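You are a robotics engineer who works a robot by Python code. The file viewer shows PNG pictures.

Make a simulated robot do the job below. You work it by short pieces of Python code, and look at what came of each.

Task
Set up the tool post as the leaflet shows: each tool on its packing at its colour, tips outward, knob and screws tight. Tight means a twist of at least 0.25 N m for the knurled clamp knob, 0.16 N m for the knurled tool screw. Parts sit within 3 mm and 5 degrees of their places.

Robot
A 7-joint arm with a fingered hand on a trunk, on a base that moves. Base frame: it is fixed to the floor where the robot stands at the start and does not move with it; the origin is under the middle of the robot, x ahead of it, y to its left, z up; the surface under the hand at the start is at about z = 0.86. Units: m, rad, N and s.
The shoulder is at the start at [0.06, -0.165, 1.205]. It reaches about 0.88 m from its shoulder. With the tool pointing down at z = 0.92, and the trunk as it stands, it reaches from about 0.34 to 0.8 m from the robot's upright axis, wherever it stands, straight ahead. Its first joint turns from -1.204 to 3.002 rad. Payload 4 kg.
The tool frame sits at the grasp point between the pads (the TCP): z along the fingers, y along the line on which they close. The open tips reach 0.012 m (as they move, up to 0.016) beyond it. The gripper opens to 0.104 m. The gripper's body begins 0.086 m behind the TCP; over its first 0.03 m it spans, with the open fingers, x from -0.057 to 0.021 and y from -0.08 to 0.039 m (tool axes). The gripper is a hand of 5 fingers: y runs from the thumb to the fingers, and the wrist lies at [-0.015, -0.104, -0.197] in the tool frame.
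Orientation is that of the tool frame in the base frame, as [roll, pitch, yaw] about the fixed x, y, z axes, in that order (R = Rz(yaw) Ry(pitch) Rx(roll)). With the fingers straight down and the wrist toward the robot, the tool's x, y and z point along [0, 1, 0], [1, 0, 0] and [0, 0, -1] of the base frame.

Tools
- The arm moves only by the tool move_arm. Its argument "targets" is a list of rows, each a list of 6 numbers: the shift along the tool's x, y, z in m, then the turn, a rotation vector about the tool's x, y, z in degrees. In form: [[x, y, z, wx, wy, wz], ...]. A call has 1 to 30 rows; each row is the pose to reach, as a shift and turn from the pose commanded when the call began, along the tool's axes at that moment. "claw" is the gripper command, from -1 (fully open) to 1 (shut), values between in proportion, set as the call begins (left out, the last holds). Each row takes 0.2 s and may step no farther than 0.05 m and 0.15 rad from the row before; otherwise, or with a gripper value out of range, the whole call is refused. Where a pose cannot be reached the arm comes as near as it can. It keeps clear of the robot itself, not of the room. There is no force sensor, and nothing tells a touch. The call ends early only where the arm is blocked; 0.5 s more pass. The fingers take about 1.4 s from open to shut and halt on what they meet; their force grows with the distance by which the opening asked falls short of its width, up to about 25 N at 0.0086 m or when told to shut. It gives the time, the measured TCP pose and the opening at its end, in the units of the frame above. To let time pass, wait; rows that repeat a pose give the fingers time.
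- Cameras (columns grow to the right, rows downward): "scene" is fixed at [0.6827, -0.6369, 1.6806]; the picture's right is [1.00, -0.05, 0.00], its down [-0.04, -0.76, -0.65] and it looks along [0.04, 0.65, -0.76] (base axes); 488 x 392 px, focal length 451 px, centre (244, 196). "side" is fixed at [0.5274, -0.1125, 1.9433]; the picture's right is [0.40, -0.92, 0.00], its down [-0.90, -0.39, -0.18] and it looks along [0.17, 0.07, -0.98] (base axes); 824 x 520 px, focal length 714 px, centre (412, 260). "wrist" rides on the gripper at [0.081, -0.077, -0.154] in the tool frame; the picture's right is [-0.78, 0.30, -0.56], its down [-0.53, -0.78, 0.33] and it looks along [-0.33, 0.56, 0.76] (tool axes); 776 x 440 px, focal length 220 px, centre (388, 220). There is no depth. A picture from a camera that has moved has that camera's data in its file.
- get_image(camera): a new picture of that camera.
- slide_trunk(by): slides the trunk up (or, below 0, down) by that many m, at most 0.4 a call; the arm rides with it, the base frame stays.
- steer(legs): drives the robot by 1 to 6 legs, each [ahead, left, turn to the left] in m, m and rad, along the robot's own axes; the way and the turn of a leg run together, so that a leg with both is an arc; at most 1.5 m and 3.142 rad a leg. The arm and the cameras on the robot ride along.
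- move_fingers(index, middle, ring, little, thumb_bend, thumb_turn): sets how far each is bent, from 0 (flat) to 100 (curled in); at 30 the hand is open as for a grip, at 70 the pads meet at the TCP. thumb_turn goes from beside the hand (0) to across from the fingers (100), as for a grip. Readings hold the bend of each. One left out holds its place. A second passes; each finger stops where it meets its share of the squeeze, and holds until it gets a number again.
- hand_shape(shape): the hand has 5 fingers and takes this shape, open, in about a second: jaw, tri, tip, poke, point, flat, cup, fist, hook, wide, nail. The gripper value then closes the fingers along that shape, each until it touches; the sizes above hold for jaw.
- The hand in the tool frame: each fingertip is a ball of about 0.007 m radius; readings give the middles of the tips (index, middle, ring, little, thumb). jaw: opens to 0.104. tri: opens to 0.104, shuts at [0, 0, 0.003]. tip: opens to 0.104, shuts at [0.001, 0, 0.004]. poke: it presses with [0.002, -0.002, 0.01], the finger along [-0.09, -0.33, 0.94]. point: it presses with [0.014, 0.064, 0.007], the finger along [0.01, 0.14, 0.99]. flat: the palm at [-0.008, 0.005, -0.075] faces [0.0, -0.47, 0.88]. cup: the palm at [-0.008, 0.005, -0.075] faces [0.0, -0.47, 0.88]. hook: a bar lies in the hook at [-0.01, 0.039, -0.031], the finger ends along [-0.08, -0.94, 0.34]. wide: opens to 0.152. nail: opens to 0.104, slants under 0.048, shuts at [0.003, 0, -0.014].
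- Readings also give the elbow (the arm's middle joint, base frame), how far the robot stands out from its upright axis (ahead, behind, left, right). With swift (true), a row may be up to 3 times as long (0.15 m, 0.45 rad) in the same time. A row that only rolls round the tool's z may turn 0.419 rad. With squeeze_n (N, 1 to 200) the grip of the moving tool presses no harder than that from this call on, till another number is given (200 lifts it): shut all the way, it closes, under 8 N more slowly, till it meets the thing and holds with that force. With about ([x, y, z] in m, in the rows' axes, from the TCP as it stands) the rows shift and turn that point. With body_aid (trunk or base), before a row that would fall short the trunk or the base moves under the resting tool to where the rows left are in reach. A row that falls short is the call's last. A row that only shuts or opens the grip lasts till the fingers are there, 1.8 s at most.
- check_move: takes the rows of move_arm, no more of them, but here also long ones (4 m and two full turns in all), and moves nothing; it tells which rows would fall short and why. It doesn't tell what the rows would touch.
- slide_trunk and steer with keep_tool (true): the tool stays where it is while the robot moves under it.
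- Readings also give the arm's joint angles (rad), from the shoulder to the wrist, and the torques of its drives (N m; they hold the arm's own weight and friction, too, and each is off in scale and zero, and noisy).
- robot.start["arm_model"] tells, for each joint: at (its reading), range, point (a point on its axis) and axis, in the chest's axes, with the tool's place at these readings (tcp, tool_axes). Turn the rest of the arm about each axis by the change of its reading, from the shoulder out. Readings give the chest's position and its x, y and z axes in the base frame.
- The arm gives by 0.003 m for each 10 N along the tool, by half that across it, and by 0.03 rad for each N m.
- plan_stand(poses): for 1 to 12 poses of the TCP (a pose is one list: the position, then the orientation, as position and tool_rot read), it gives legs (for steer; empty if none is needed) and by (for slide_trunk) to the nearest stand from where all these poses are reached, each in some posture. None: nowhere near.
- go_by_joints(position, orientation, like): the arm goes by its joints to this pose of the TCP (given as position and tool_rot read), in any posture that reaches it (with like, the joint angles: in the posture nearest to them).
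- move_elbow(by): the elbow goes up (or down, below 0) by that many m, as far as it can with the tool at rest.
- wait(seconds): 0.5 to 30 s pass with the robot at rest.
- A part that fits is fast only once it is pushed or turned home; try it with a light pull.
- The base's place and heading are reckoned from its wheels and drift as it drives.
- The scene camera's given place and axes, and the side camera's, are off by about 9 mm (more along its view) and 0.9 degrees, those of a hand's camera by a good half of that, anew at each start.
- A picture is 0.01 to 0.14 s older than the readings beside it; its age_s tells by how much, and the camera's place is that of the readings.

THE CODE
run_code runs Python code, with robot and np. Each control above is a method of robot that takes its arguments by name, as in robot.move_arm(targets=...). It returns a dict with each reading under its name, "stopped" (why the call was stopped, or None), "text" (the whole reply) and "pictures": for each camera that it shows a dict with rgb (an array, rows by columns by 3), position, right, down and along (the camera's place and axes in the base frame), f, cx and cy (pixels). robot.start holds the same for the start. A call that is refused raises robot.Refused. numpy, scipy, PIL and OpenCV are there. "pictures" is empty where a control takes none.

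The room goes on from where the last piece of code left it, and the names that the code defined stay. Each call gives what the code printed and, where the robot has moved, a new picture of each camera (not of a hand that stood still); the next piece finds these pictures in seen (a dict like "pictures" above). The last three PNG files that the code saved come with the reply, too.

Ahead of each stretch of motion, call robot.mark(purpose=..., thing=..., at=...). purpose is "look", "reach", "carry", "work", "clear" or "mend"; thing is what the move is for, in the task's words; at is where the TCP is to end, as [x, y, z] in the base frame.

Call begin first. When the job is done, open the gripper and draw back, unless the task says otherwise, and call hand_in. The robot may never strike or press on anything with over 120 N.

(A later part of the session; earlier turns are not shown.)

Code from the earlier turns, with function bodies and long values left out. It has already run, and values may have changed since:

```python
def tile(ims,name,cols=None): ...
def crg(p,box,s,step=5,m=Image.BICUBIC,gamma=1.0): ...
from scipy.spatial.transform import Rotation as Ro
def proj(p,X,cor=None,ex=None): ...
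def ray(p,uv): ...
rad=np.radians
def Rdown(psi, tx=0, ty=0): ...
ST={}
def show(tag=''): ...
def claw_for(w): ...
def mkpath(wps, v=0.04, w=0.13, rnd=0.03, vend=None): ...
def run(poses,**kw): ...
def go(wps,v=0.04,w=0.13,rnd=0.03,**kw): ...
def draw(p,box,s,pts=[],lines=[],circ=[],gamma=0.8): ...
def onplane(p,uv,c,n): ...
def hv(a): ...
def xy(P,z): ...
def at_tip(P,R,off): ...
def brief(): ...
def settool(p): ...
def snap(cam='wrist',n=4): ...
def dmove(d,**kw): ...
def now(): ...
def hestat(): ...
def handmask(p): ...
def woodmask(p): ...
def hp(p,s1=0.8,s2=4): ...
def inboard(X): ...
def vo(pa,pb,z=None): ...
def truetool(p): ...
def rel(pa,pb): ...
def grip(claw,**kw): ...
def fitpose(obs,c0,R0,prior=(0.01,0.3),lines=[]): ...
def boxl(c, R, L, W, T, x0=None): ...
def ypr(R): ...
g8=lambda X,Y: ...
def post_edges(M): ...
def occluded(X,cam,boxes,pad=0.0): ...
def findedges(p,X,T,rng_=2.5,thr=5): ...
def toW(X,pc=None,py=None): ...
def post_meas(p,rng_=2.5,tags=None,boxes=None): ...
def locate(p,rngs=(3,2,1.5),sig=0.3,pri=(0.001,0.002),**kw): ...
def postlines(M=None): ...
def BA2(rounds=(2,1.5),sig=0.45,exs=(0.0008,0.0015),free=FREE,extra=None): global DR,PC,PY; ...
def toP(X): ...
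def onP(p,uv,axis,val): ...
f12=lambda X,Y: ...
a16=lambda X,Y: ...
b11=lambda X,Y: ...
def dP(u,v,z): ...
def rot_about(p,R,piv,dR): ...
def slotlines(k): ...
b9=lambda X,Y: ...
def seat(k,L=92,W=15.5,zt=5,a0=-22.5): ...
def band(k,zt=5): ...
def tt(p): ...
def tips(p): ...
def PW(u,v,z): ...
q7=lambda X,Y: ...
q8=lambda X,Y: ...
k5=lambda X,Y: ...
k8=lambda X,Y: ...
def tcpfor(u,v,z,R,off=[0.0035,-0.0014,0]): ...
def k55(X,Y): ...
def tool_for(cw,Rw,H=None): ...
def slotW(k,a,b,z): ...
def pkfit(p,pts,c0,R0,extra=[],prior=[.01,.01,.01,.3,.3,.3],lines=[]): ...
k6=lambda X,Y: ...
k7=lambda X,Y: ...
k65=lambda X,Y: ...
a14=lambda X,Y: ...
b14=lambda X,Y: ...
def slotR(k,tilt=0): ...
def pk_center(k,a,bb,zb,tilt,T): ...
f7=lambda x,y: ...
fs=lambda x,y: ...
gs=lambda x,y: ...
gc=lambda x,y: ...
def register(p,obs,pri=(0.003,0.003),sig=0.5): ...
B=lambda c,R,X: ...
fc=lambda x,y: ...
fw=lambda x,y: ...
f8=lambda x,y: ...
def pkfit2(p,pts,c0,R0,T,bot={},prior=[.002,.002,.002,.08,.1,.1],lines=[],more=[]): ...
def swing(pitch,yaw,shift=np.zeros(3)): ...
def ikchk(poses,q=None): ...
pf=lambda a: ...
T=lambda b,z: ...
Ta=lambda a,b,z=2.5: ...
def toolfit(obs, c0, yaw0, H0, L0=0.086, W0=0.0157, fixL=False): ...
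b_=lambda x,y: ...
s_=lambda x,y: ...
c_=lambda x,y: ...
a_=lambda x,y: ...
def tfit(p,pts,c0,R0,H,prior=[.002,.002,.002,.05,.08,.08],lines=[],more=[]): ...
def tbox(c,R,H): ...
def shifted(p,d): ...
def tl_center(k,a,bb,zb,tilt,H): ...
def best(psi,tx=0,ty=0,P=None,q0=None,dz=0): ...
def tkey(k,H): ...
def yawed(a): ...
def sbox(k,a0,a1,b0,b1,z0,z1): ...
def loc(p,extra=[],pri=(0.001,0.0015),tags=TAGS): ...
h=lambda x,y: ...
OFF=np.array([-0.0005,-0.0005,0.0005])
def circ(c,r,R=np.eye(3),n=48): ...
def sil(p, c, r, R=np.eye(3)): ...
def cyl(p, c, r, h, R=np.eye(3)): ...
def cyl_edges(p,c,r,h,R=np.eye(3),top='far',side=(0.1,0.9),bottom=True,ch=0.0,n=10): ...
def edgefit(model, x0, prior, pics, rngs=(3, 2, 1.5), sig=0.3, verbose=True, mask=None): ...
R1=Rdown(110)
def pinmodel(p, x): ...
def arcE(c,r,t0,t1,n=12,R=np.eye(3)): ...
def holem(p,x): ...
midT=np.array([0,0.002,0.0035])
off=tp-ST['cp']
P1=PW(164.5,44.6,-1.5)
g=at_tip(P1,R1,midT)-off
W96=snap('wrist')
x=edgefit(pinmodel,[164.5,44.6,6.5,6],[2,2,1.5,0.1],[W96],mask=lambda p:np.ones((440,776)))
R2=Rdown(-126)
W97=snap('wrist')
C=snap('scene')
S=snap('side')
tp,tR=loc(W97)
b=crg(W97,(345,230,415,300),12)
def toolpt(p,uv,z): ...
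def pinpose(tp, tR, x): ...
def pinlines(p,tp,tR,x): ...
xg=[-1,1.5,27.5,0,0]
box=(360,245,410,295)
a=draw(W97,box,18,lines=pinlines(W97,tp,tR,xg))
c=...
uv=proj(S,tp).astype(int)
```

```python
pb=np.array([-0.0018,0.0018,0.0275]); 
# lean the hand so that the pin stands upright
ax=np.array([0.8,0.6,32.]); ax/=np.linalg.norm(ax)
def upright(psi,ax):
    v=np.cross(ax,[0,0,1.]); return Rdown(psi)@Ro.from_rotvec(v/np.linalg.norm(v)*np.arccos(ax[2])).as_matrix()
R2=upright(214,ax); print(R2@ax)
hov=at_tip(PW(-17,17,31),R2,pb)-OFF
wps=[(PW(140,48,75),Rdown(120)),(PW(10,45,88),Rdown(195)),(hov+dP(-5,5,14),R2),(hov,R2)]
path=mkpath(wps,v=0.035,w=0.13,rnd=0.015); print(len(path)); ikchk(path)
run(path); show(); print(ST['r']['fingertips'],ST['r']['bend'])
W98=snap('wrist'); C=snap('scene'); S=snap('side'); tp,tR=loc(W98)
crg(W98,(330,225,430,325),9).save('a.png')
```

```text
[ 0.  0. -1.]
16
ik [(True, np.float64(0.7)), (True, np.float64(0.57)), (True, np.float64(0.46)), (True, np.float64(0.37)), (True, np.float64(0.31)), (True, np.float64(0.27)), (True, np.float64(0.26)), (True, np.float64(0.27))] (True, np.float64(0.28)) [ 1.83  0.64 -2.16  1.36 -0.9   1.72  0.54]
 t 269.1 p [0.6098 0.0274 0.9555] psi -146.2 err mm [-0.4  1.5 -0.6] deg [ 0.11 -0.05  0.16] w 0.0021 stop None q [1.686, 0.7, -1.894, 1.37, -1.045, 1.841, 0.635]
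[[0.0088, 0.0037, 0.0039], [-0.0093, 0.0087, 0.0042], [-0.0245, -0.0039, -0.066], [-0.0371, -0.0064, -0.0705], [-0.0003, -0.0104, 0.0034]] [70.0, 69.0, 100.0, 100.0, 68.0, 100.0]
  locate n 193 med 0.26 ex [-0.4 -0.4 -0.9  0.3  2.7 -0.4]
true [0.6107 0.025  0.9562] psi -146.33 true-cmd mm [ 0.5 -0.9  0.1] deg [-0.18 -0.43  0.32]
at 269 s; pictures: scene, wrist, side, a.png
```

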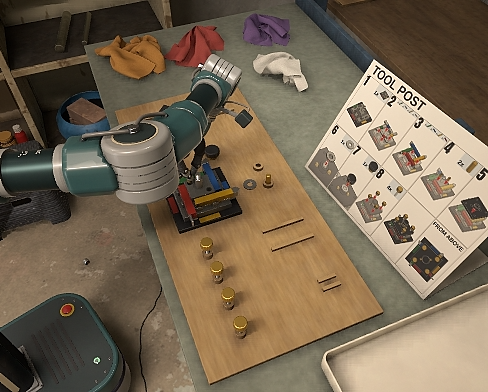

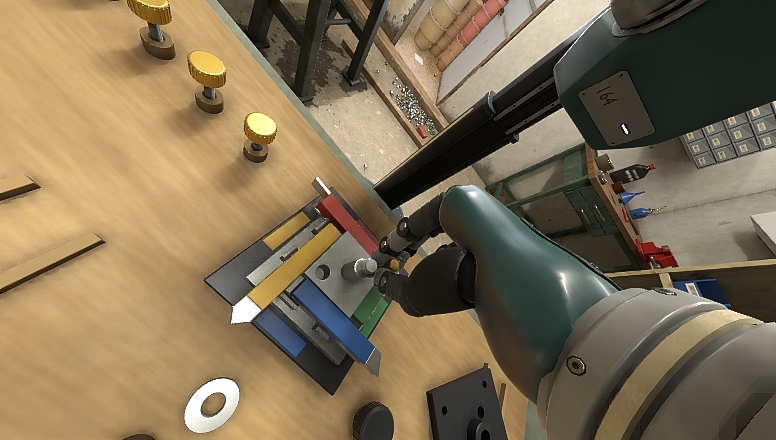

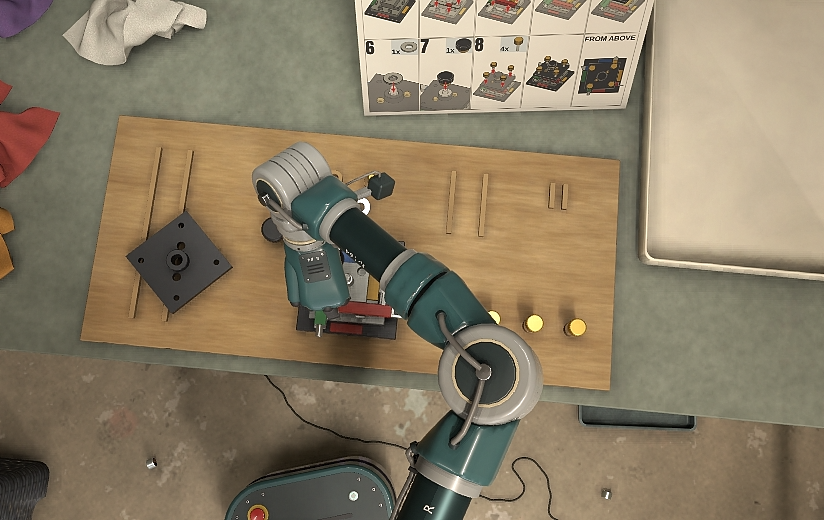

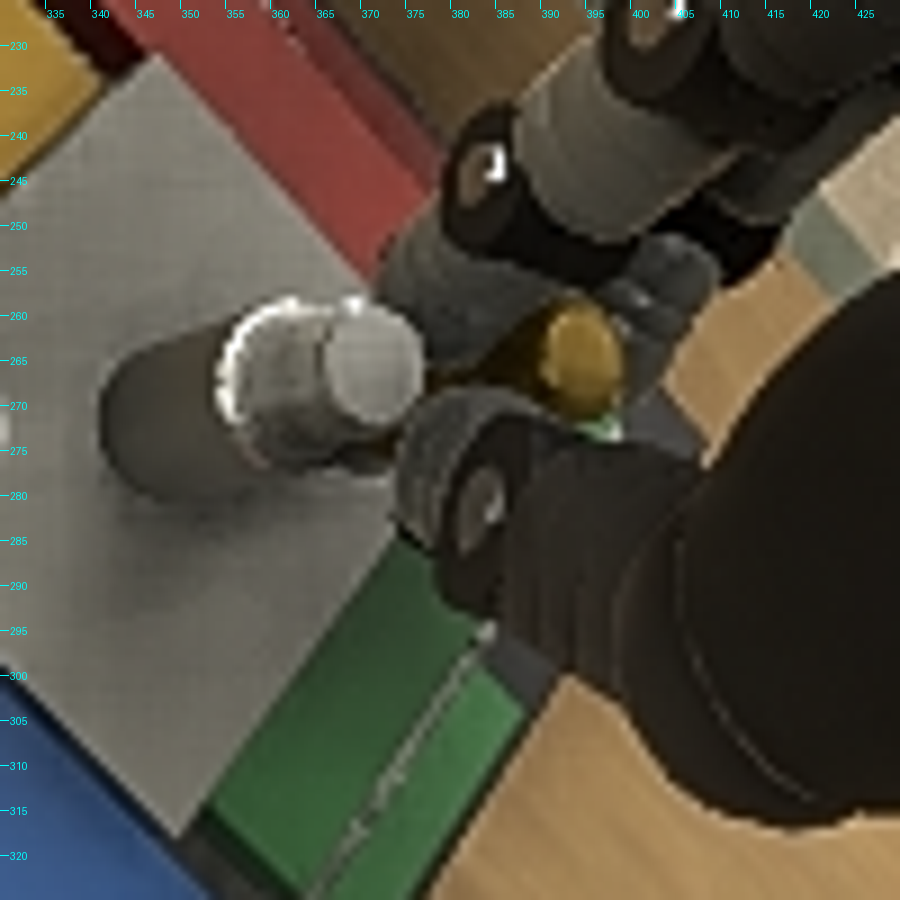

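```python
xg=[-1.8,1.8,27.5,-1.1,1.4]
c,Rw=pinpose(tp,tR,xg); print('top',toP(c),'bottom',toP(c-Rw[:,2]*0.032)); print(toP(tips(W98)[[0,1,4]]))
Lh=[circ(PW(-17,17,24),0.0065),circ(PW(17,-17,24),0.0065),circ(PW(0,0,24),0.008),circ(PW(0,0,64.5),0.005)]
a=draw(W98,(345,245,405,295),15,lines=pinlines(W98,tp,tR,xg)+Lh,gamma=0.55); uv=proj(C,tp).astype(int); c=draw(C,(uv[0]-15,uv[1]-8,uv[0]+20,uv[1]+24),26,lines=pinlines(C,tp,tR,xg)+Lh,gamma=0.6)
tile([a,c],'a.png')
a=draw(W98,(345,245,405,295),15,gamma=0.55); c=draw(C,(uv[0]-15,uv[1]-8,uv[0]+20,uv[1]+24),26,gamma=0.6); tile([a,c],'b.png')
```

```text
top [-16.1523  16.3069  62.6563] bottom [-16.3434  16.5238  30.6576]
[[-15.2206   4.9912  53.8668]
 [-25.2427  20.8724  54.0807]
 [ -4.36    17.754   54.8812]]
at 269 s; pictures: a.png, b.png
```

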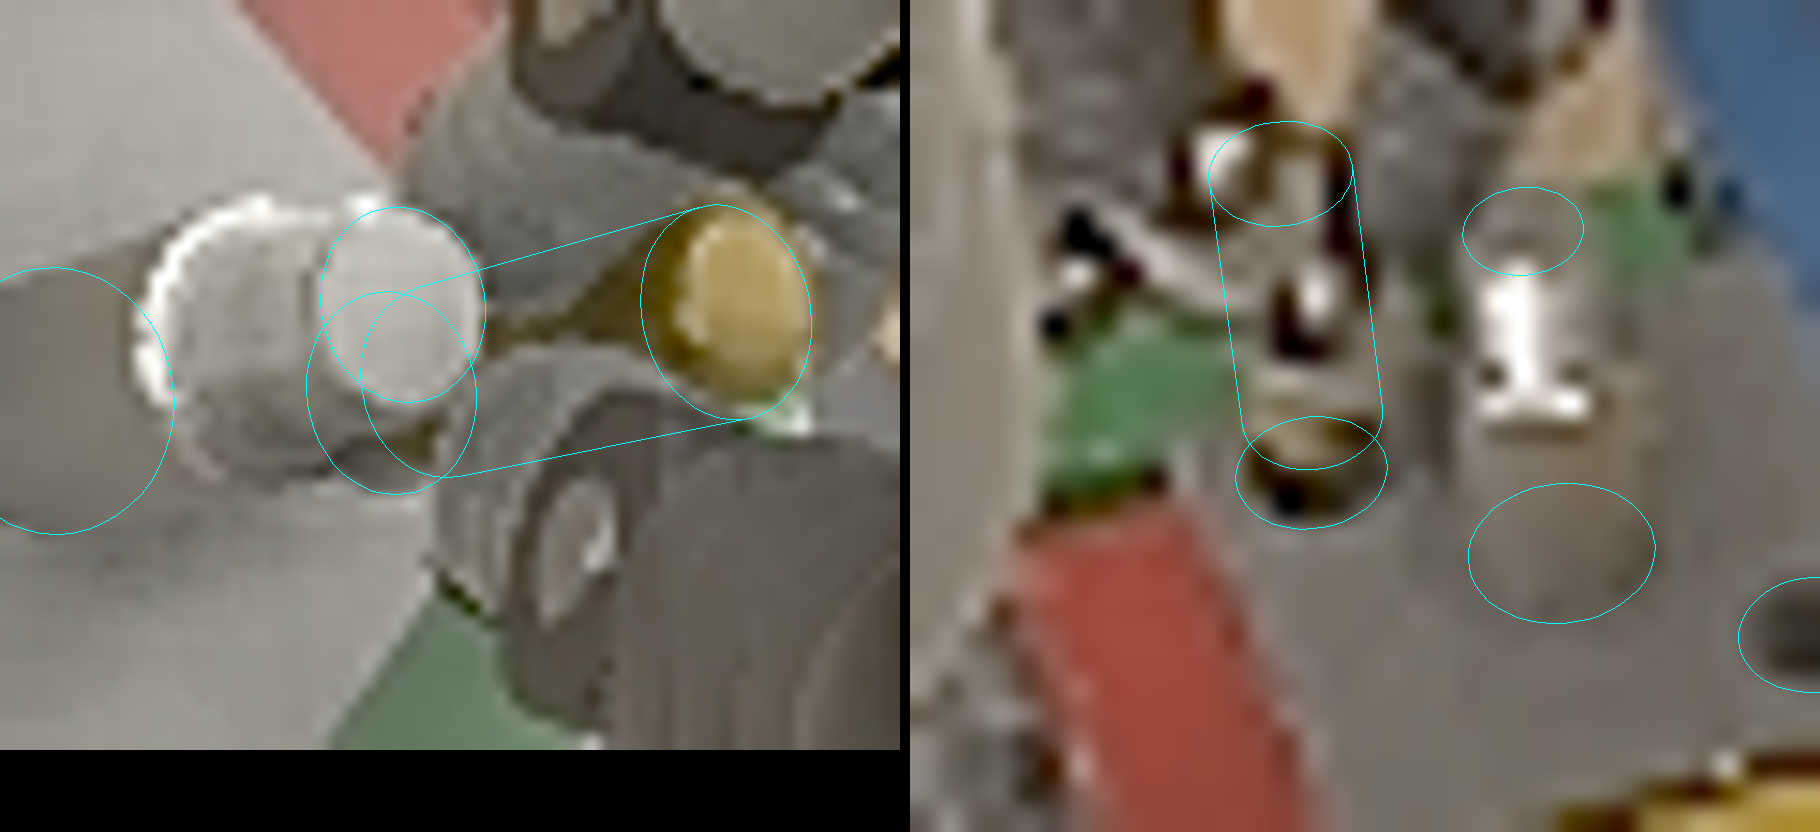

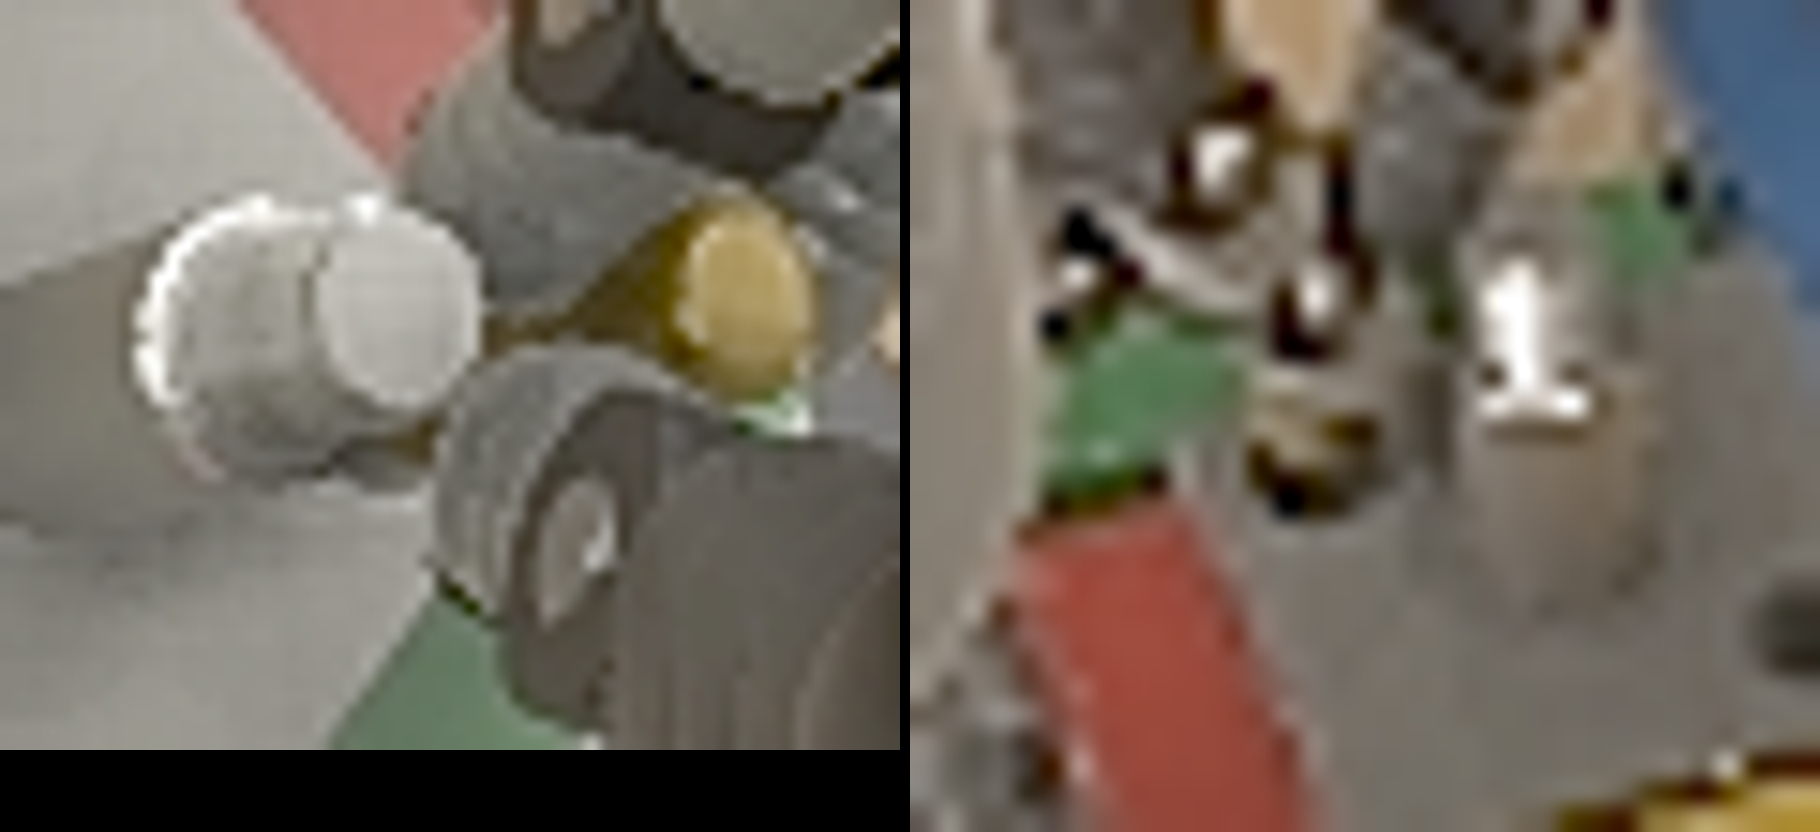

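```python
p0=ST['cp']+dP(-0.4,0.8,0)
run([(p0+[0,0,-z/1000],R2) for z in (2,5,7.5,10,12)]); show(); brief()
W99=snap('wrist'); C=snap('scene'); tp,tR=loc(W99)
xg=[-1.4,2.3,27.5,-1.1,1.4]
c,Rw=pinpose(tp,tR,xg); print('top',toP(c),'bottom',toP(c-Rw[:,2]*0.032)); print(toP(tips(W99)[[0,1,4]]))
a=draw(W99,(350,245,410,295),15,lines=pinlines(W99,tp,tR,xg)+Lh,gamma=0.55); uv=proj(C,tp).astype(int); c=draw(C,(uv[0]-15,uv[1]-8,uv[0]+20,uv[1]+24),26,gamma=0.6)
tile([a,c],'a.png')
```

```text
t 270.4 p [0.6097 0.0278 0.9456] psi -146.3 err mm [0.1 1.2 1.5] deg [ 0.06 -0.17  0.28] w 0.0021 stop None q [1.667, 0.696, -1.897, 1.367, -1.058, 1.822, 0.63]
   tips [0.0088, 0.0037, 0.0039] [-0.0003, -0.0104, 0.0034] bend [70.0, 69.0, 100.0, 100.0, 68.0, 100.0] tq [15.57, -0.11, 7.39, -0.9, 0.69, 0.41, 0.04]
  locate n 193 med 0.32 ex [-1.2 -1.  -1.2  0.3  0.6 -0.6]
true [0.6097 0.0259 0.9448] psi -146.21 true-cmd mm [ 0.1 -0.7  0.7] deg [-0.15 -0.31  0.2 ]
top [-17.1821  16.8852  51.196 ] bottom [-17.3345  17.0427  19.1967]
[[-15.8551   6.0832  42.4488]
 [-25.9095  21.9444  42.6211]
 [ -5.0216  18.8698  43.4529]]
at 270 s; pictures: scene, wrist, side, a.png
```

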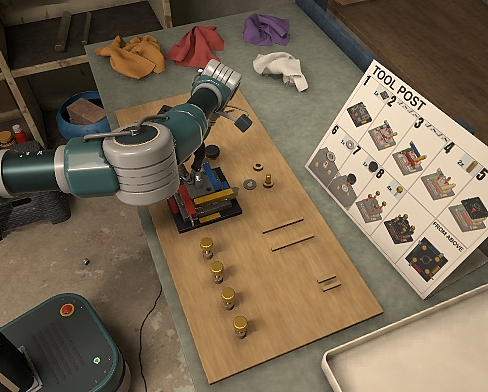

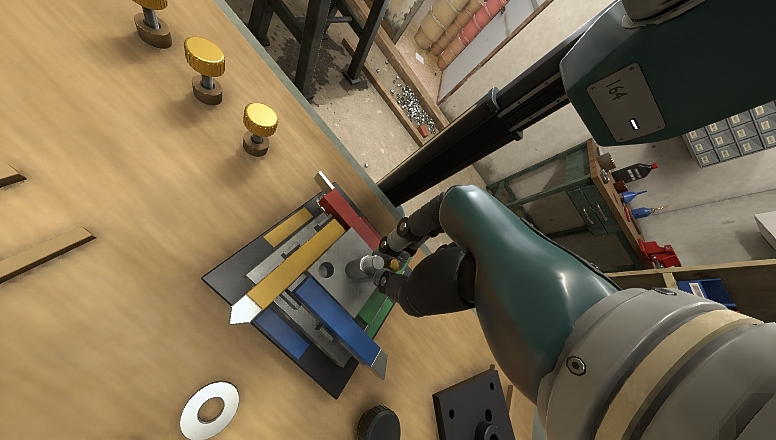

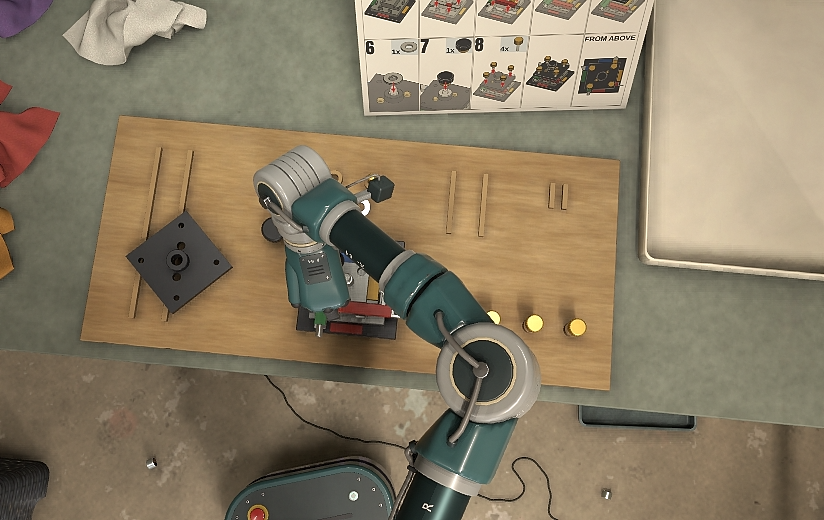

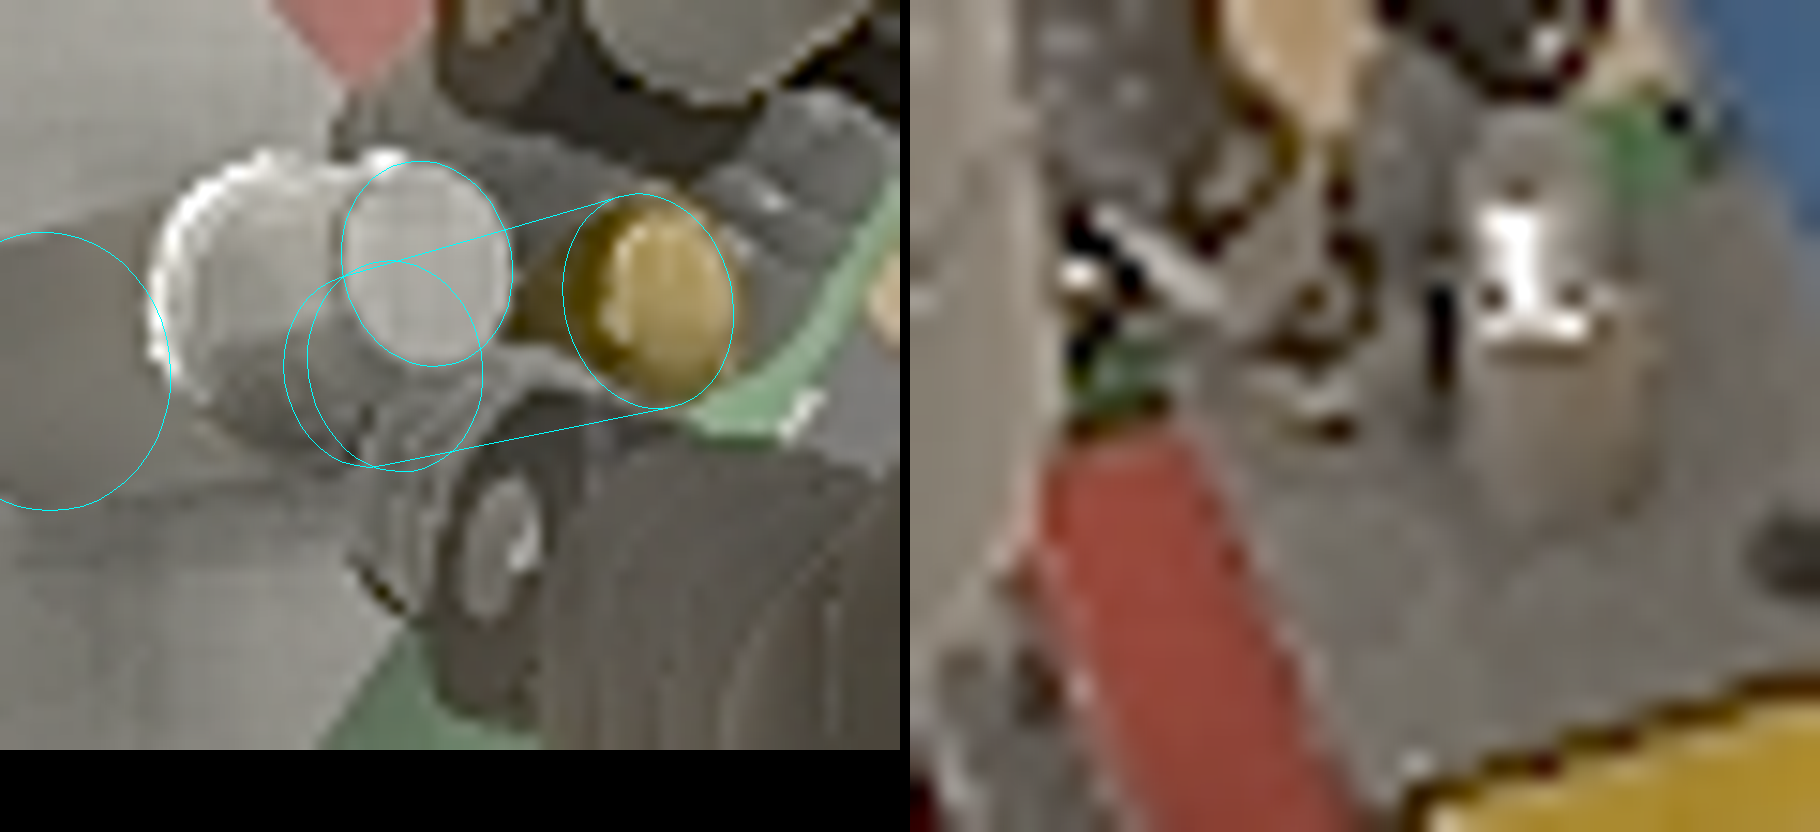

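```python
p0=ST['cp'].copy()
robot.mark(purpose='work',thing='first pin',at=list(map(float,p0+[0,0,-0.011])))
run([(p0+[0,0,-z/1000],R2) for z in (3,6,9,11)]); show(); brief()
W100=snap('wrist'); tp,tR=loc(W100)
c,Rw=pinpose(tp,tR,xg); print('top',toP(c),'bottom',toP(c-Rw[:,2]*0.032)); print(toP(tips(W100)[[0,1,4]]))
draw(W100,(350,245,410,295),15,lines=pinlines(W100,tp,tR,xg)+Lh,gamma=0.55).save('a.png')
```

```text
t 271.4 p [0.609  0.0271 0.9337] psi -146.2 err mm [-0.6  0.5  0.6] deg [ 0.05 -0.17  0.17] w 0.0021 stop None q [1.648, 0.693, -1.899, 1.363, -1.068, 1.806, 0.623]
   tips [0.0088, 0.0037, 0.0039] [-0.0003, -0.0104, 0.0034] bend [70.0, 69.0, 100.0, 100.0, 68.0, 100.0] tq [14.52, 0.85, 6.54, -0.82, 0.66, 0.2, -0.09]
  locate n 192 med 0.3 ex [-1.6 -0.8 -1.1  0.   8.2 -0.5]
true [0.6094 0.0254 0.9349] psi -146.26 true-cmd mm [-0.2 -1.2  1.8] deg [-0.27 -0.54  0.26]
top [-17.6402  16.5301  41.2837] bottom [-17.894   16.7899   9.2857]
[[-16.3507   5.7549  32.4979]
 [-26.3902  21.6244  32.7528]
 [ -5.5025  18.5285  33.5084]]
at 271 s; pictures: scene, wrist, side, a.png
```

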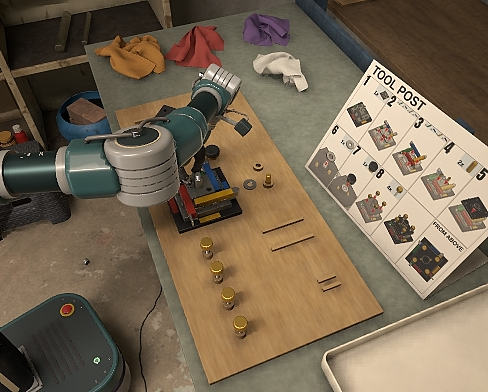

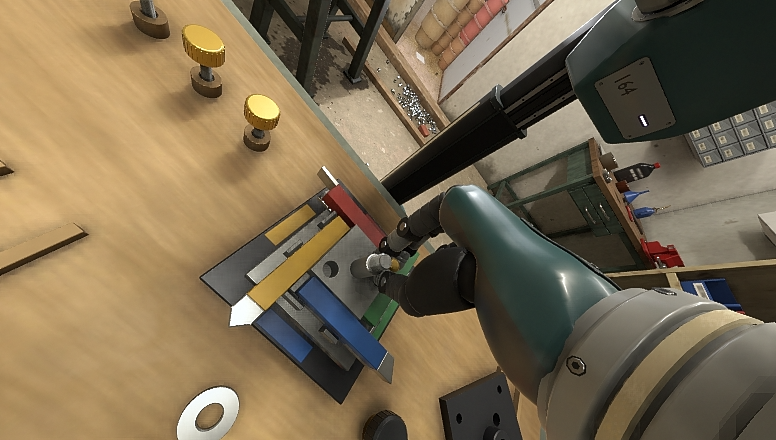

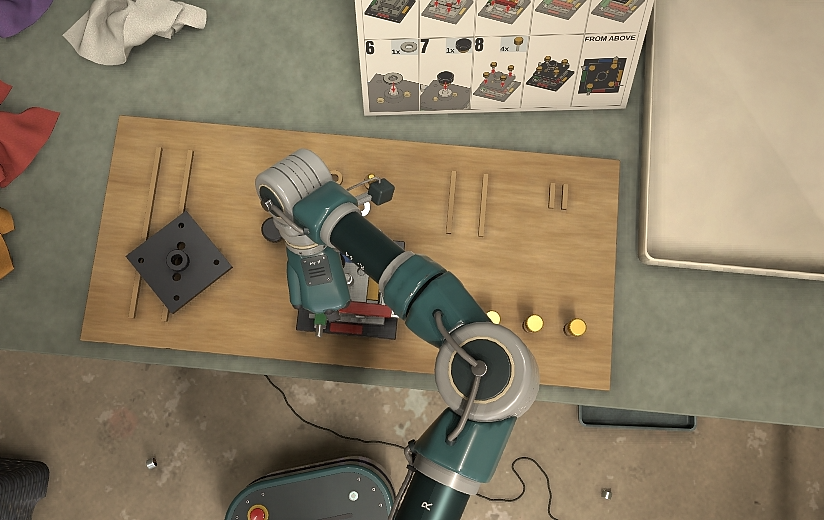

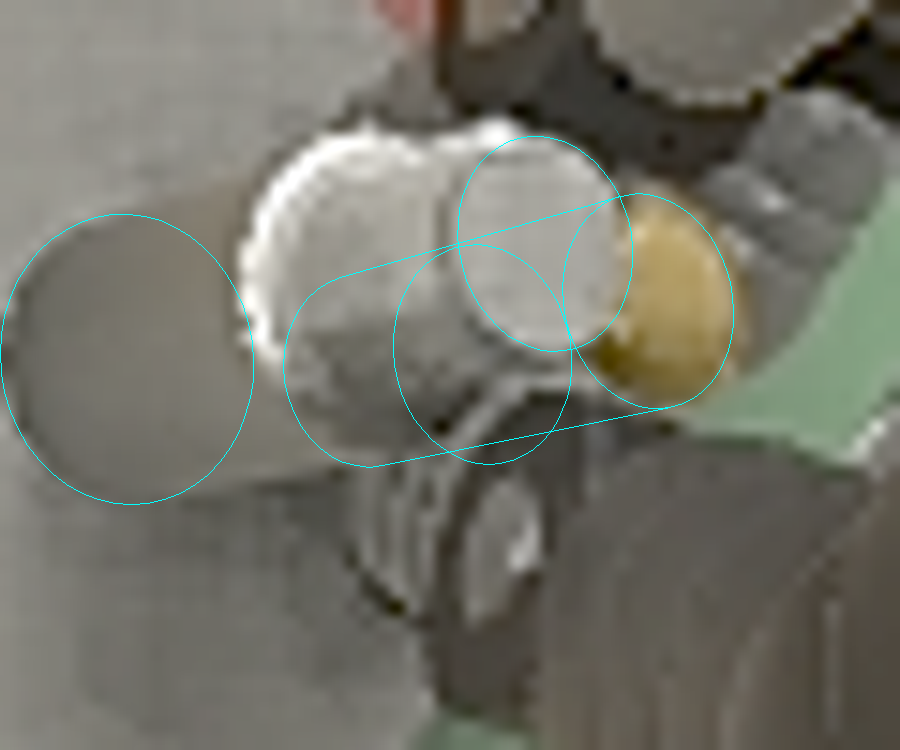

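```python
p0=ST['cp'].copy()
robot.mark(purpose='clear',thing='first pin',at=list(map(float,p0+[0,0,0.055])))
run([(p0,R2)]*2,claw=claw_for(0.022)); show(); print(ST['r']['fingertips'])
R3=Rdown(-15); midT=np.array([-0.0003,0.0015,0.0035]); P2=PW(164.7,-15.0,-1.0); hov=at_tip(P2+[0,0,0.028],R3,midT)-np.array([-0.001,0,0.0007])
go([(p0+[0,0,0.052],R2)],v=0.018); show()
W101=snap('wrist'); 
robot.mark(purpose='reach',thing='second pin',at=list(map(float,at_tip(P2,R3,midT))))
wps=[(PW(10,12,100),Rdown(255)),(PW(90,-5,85),Rdown(310)),(hov,R3)]
path=mkpath(wps,v=0.04,w=0.146,rnd=0.02); print(len(path)); ikchk(path)
tp,tR=loc(W101)
x=edgefit(lambda p,x:cyl_edges(p,PW(x[0],x[1],x[2]),0.006,0.016,top='far',bottom=False,ch=0.001,side=(0.15,0.8)),[-17,17,40],[0.3,0.3,3],[W101],mask=lambda p:np.ones((440,776)))
draw(W101,(325,235,405,305),13,lines=cyl(W101,PW(-17,17,39.3),0.006,0.0153),gamma=0.55).save('a.png')
```

```text
t 273.0 p [0.6083 0.027  0.9338] psi -146.2 err mm [-1.3  0.4  0.7] deg [ 0.05 -0.17  0.17] w 0.0229 stop None q [1.648, 0.693, -1.901, 1.363, -1.068, 1.806, 0.623]
[[0.0072, 0.0186, 0.0043], [-0.0087, 0.018, 0.0044], [-0.0245, -0.0072, -0.0565], [-0.0355, -0.0083, -0.0613], [-0.0001, -0.0187, 0.0026]]
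 t 274.3 p [0.6098 0.0287 0.986 ] psi -146.2 err mm [0.2 2.1 0.9] deg [ 0.05 -0.17  0.17] w 0.023 stop None q [1.738, 0.703, -1.888, 1.384, -1.011, 1.881, 0.656]
17
ik [(True, np.float64(0.14)), (True, np.float64(0.17)), (True, np.float64(0.19)), (True, np.float64(0.22)), (True, np.float64(0.26)), (True, np.float64(0.32)), (True, np.float64(0.4)), (True, np.float64(0.55)), (True, np.float64(0.69))] (True, np.float64(0.69)) [ 1.6   0.78 -1.85  1.42 -2.18  1.31 -1.49]
  locate n 176 med 0.17 ex [-0.2  0.  -0.4 -0.3  2.   0.4]
true [0.6094 0.0264 0.9859] psi -146.21 true-cmd mm [-0.2 -0.2  0.8] deg [-0.1  -0.33  0.2 ]
  n [24] med 0.24 x [-17.16  16.77  39.8 ] sd [0.4  0.31 0.99]
at 274 s; pictures: scene, wrist, side, a.png
```

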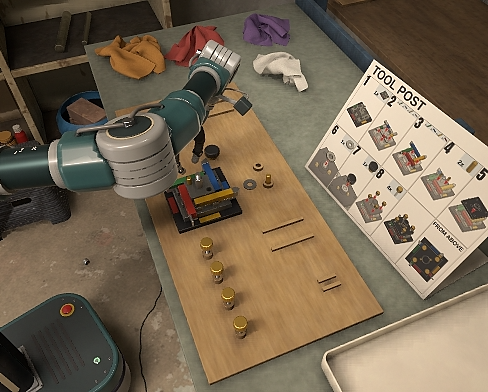

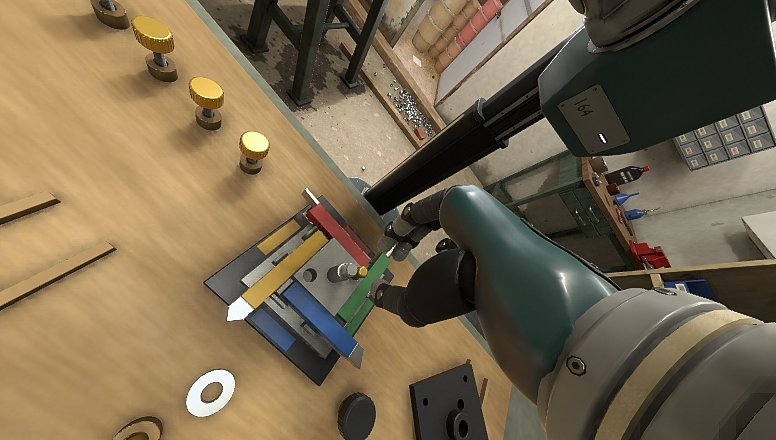

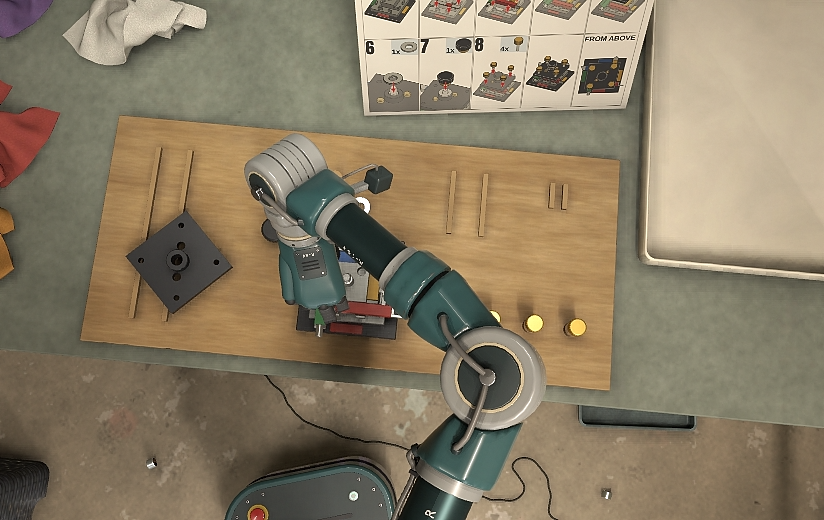

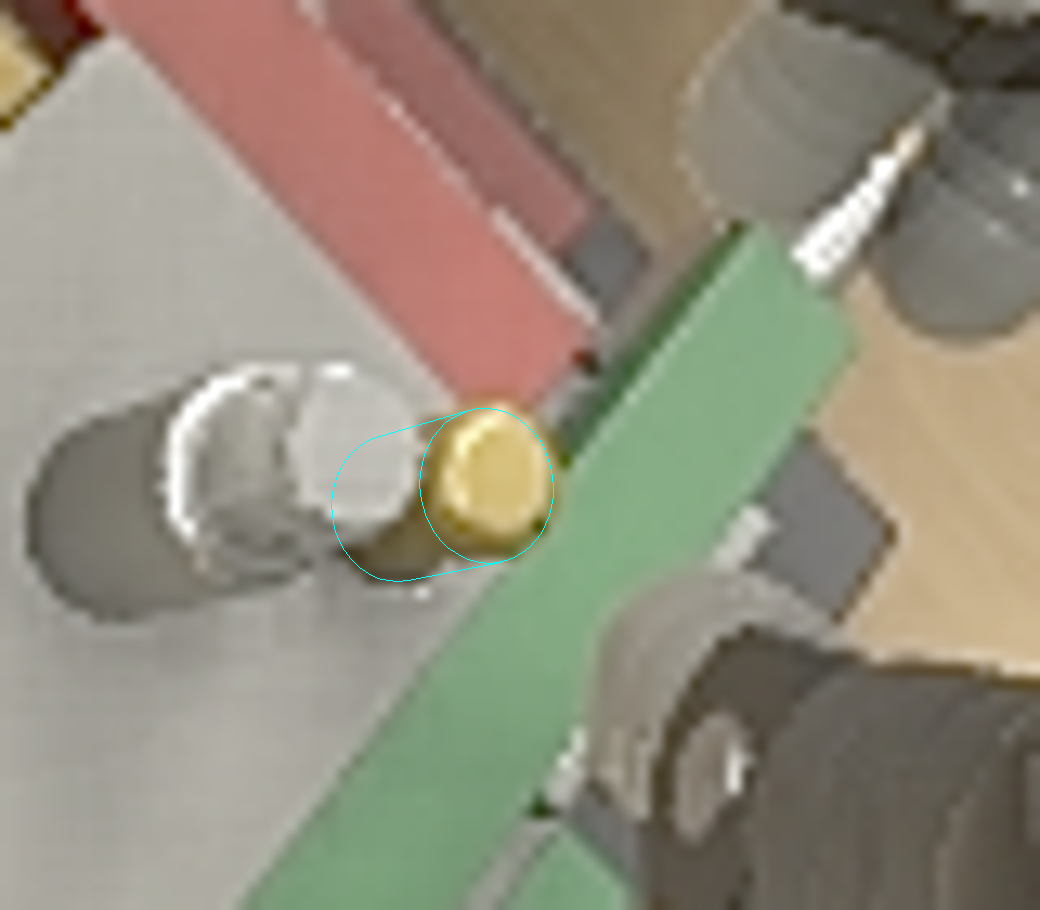

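```python
run(path,claw=claw_for(0.028)); show(); print(ST['r']['fingertips'])
W102=snap('wrist'); tp,tR=loc(W102); ones=lambda p:np.ones((440,776))
x2=edgefit(pinmodel,[164.7,-15,6.5,6],[1.5,1.5,0.5,0.1],[W102],mask=ones)
draw(W102,(335,225,435,315),10,lines=cyl(W102,PW(*x2[:3]),0.006,0.0225)+cyl(W102,PW(x2[0],x2[1],-16),0.013,0.009),circ=[(t,0.007) for t in tips(W102)[[0,1,4]]]).save('a.png'); print(toP(tips(W102)[[0,1,4]]))
```

```text
t 278.2 p [0.791  0.0492 0.9288] psi -14.9 err mm [ 0.9 -0.4  0.9] deg [-0.21 -0.4  -0.06] w 0.0275 stop None q [1.799, 0.712, -2.171, 1.436, -2.032, 1.187, -1.396]
[[0.0079, 0.0207, 0.0039], [-0.0082, 0.0211, 0.0046], [-0.0245, -0.0072, -0.0565], [-0.0355, -0.0083, -0.0613], [-0.0005, -0.0222, 0.0029]]
  locate n 59 med 0.32 ex [ 0.3  0.8  0.1 -0.2 -0.2 -0.4]
true [0.7895 0.049  0.9281] psi -14.81 true-cmd mm [-0.5 -0.6  0.2] deg [-0.27 -0.33 -0.19]
  n [48] med 0.21 x [164.24 -14.75   6.52   5.97] sd [0.11 0.18 0.36 0.1 ]
[[185.6267 -18.8106  26.1026]
 [177.5114 -32.7259  25.4981]
 [144.7077  -3.4193  26.9501]]
at 278 s; pictures: scene, wrist, side, a.png
```

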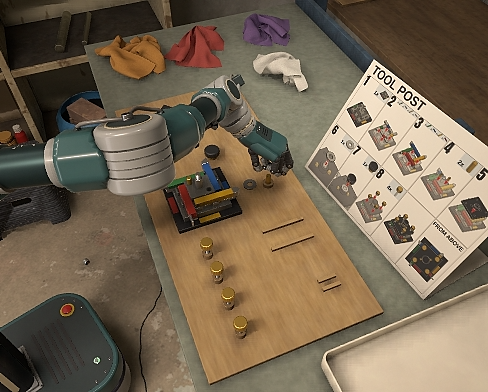

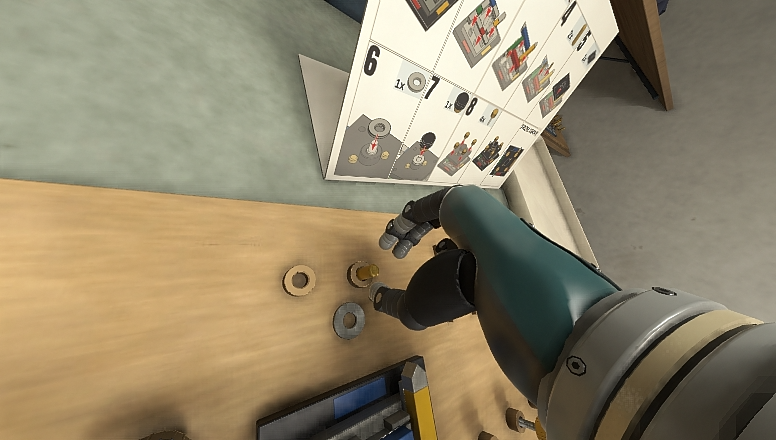

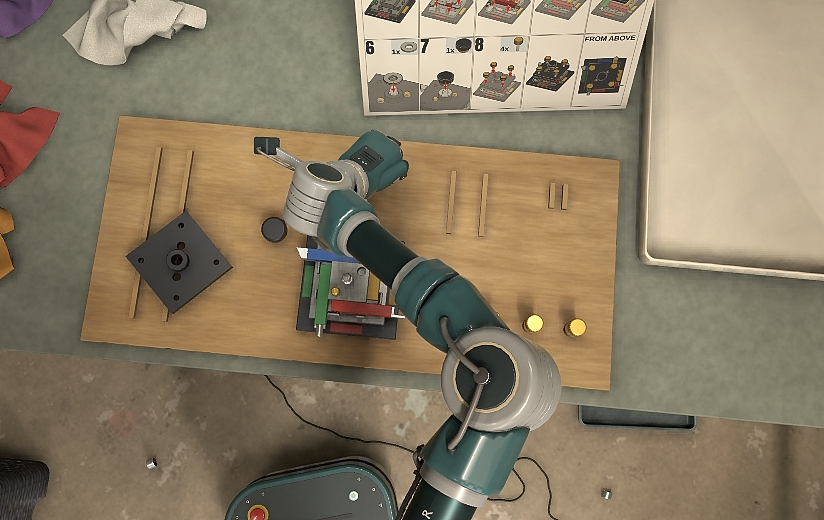

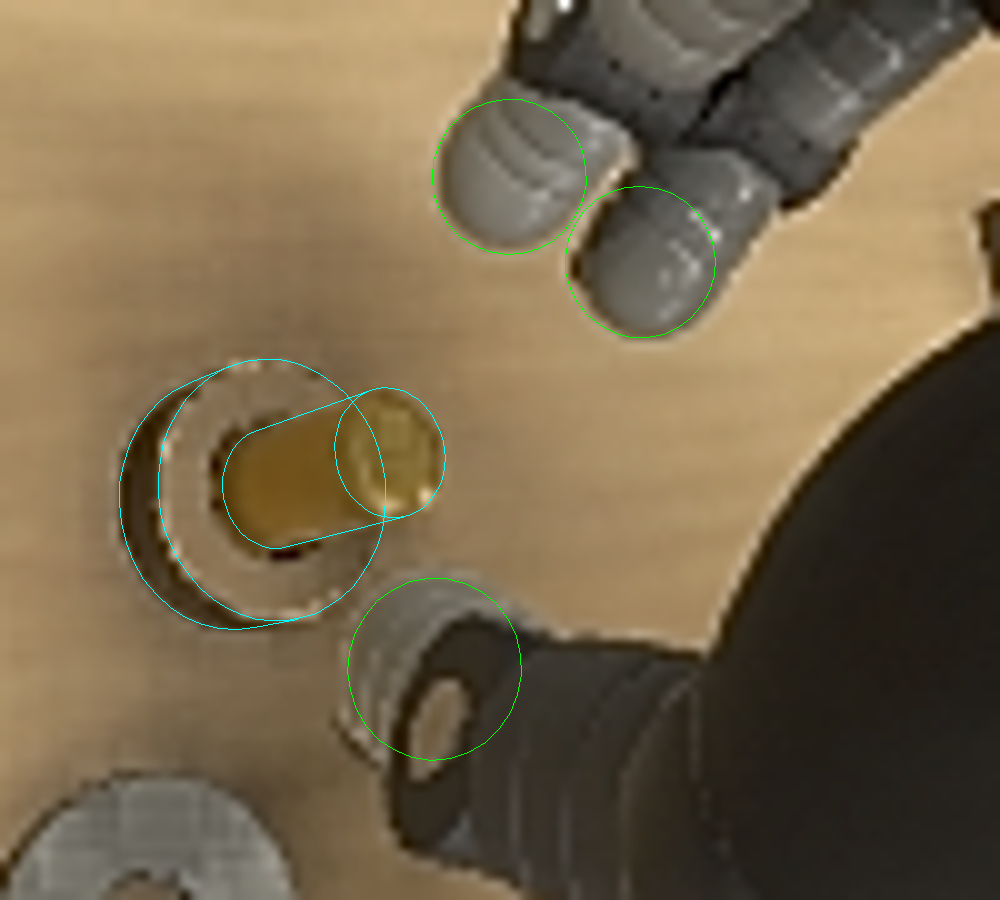

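```python
off=tp-ST['cp']; P2=PW(x2[0],x2[1],-1.3); g=at_tip(P2,R3,np.array([0.0,0.001,0.0035]))-off
go([(g,R3)],v=0.014,claw=claw_for(0.022)); show()
run([(g,R3)]*3,claw=1,squeeze_n=10); show(); print(ST['r']['fingertips'],ST['r']['bend'])
robot.mark(purpose='carry',thing='second pin',at=list(map(float,PW(17,-17,37))))
go([(g+[0,0,0.03],R3)],v=0.01); show(); print(ST['r']['fingertips'],ST['r']['bend'])
W103=snap('wrist'); C=snap('scene'); S=snap('side'); tp,tR=loc(W103)
b=crg(W103,(355,240,415,295),15); uv=proj(C,tp).astype(int); c=crg(C,(uv[0]-18,uv[1]-14,uv[0]+18,uv[1]+20),24)
tile([b,c],'a.png')
```

```text
t 279.2 p [0.7897 0.0514 0.9002] psi -15.1 err mm [0.2 1.6 0. ] deg [-0.21  0.17  0.06] w 0.0226 stop None q [1.747, 0.702, -2.176, 1.419, -2.065, 1.148, -1.353]
 t 281.2 p [0.7897 0.0517 0.9003] psi -15.1 err mm [0.2 1.9 0.1] deg [-0.21  0.17  0.06] w 0.0031 stop None q [1.747, 0.702, -2.176, 1.419, -2.065, 1.148, -1.353]
[[0.0086, 0.0072, 0.0037], [-0.009, 0.0098, 0.0047], [-0.0253, -0.0079, -0.0629], [-0.0359, -0.0067, -0.069], [0.0004, -0.0085, 0.0033]] [69.0, 68.0, 100.0, 100.0, 69.0, 100.0]
 t 282.5 p [0.7897 0.05   0.931 ] psi -15.1 err mm [0.2 0.2 0.8] deg [-0.21  0.17  0.06] w 0.002 stop None q [1.799, 0.721, -2.159, 1.445, -2.035, 1.19, -1.391]
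[[0.0086, 0.0072, 0.0037], [-0.009, 0.0098, 0.0047], [-0.0255, -0.0044, -0.0663], [-0.0371, -0.0055, -0.0696], [0.0004, -0.0085, 0.0033]] [69.0, 68.0, 100.0, 100.0, 69.0, 100.0]
  locate n 60 med 0.21 ex [-0.1  0.9  0.1 -0.4 -0.1 -0.1]
true [0.788  0.0491 0.9295] psi -15.02 true-cmd mm [-1.5 -0.7 -0.6] deg [-0.07  0.23  0.02]
at 283 s; pictures: scene, wrist, side, a.png
```

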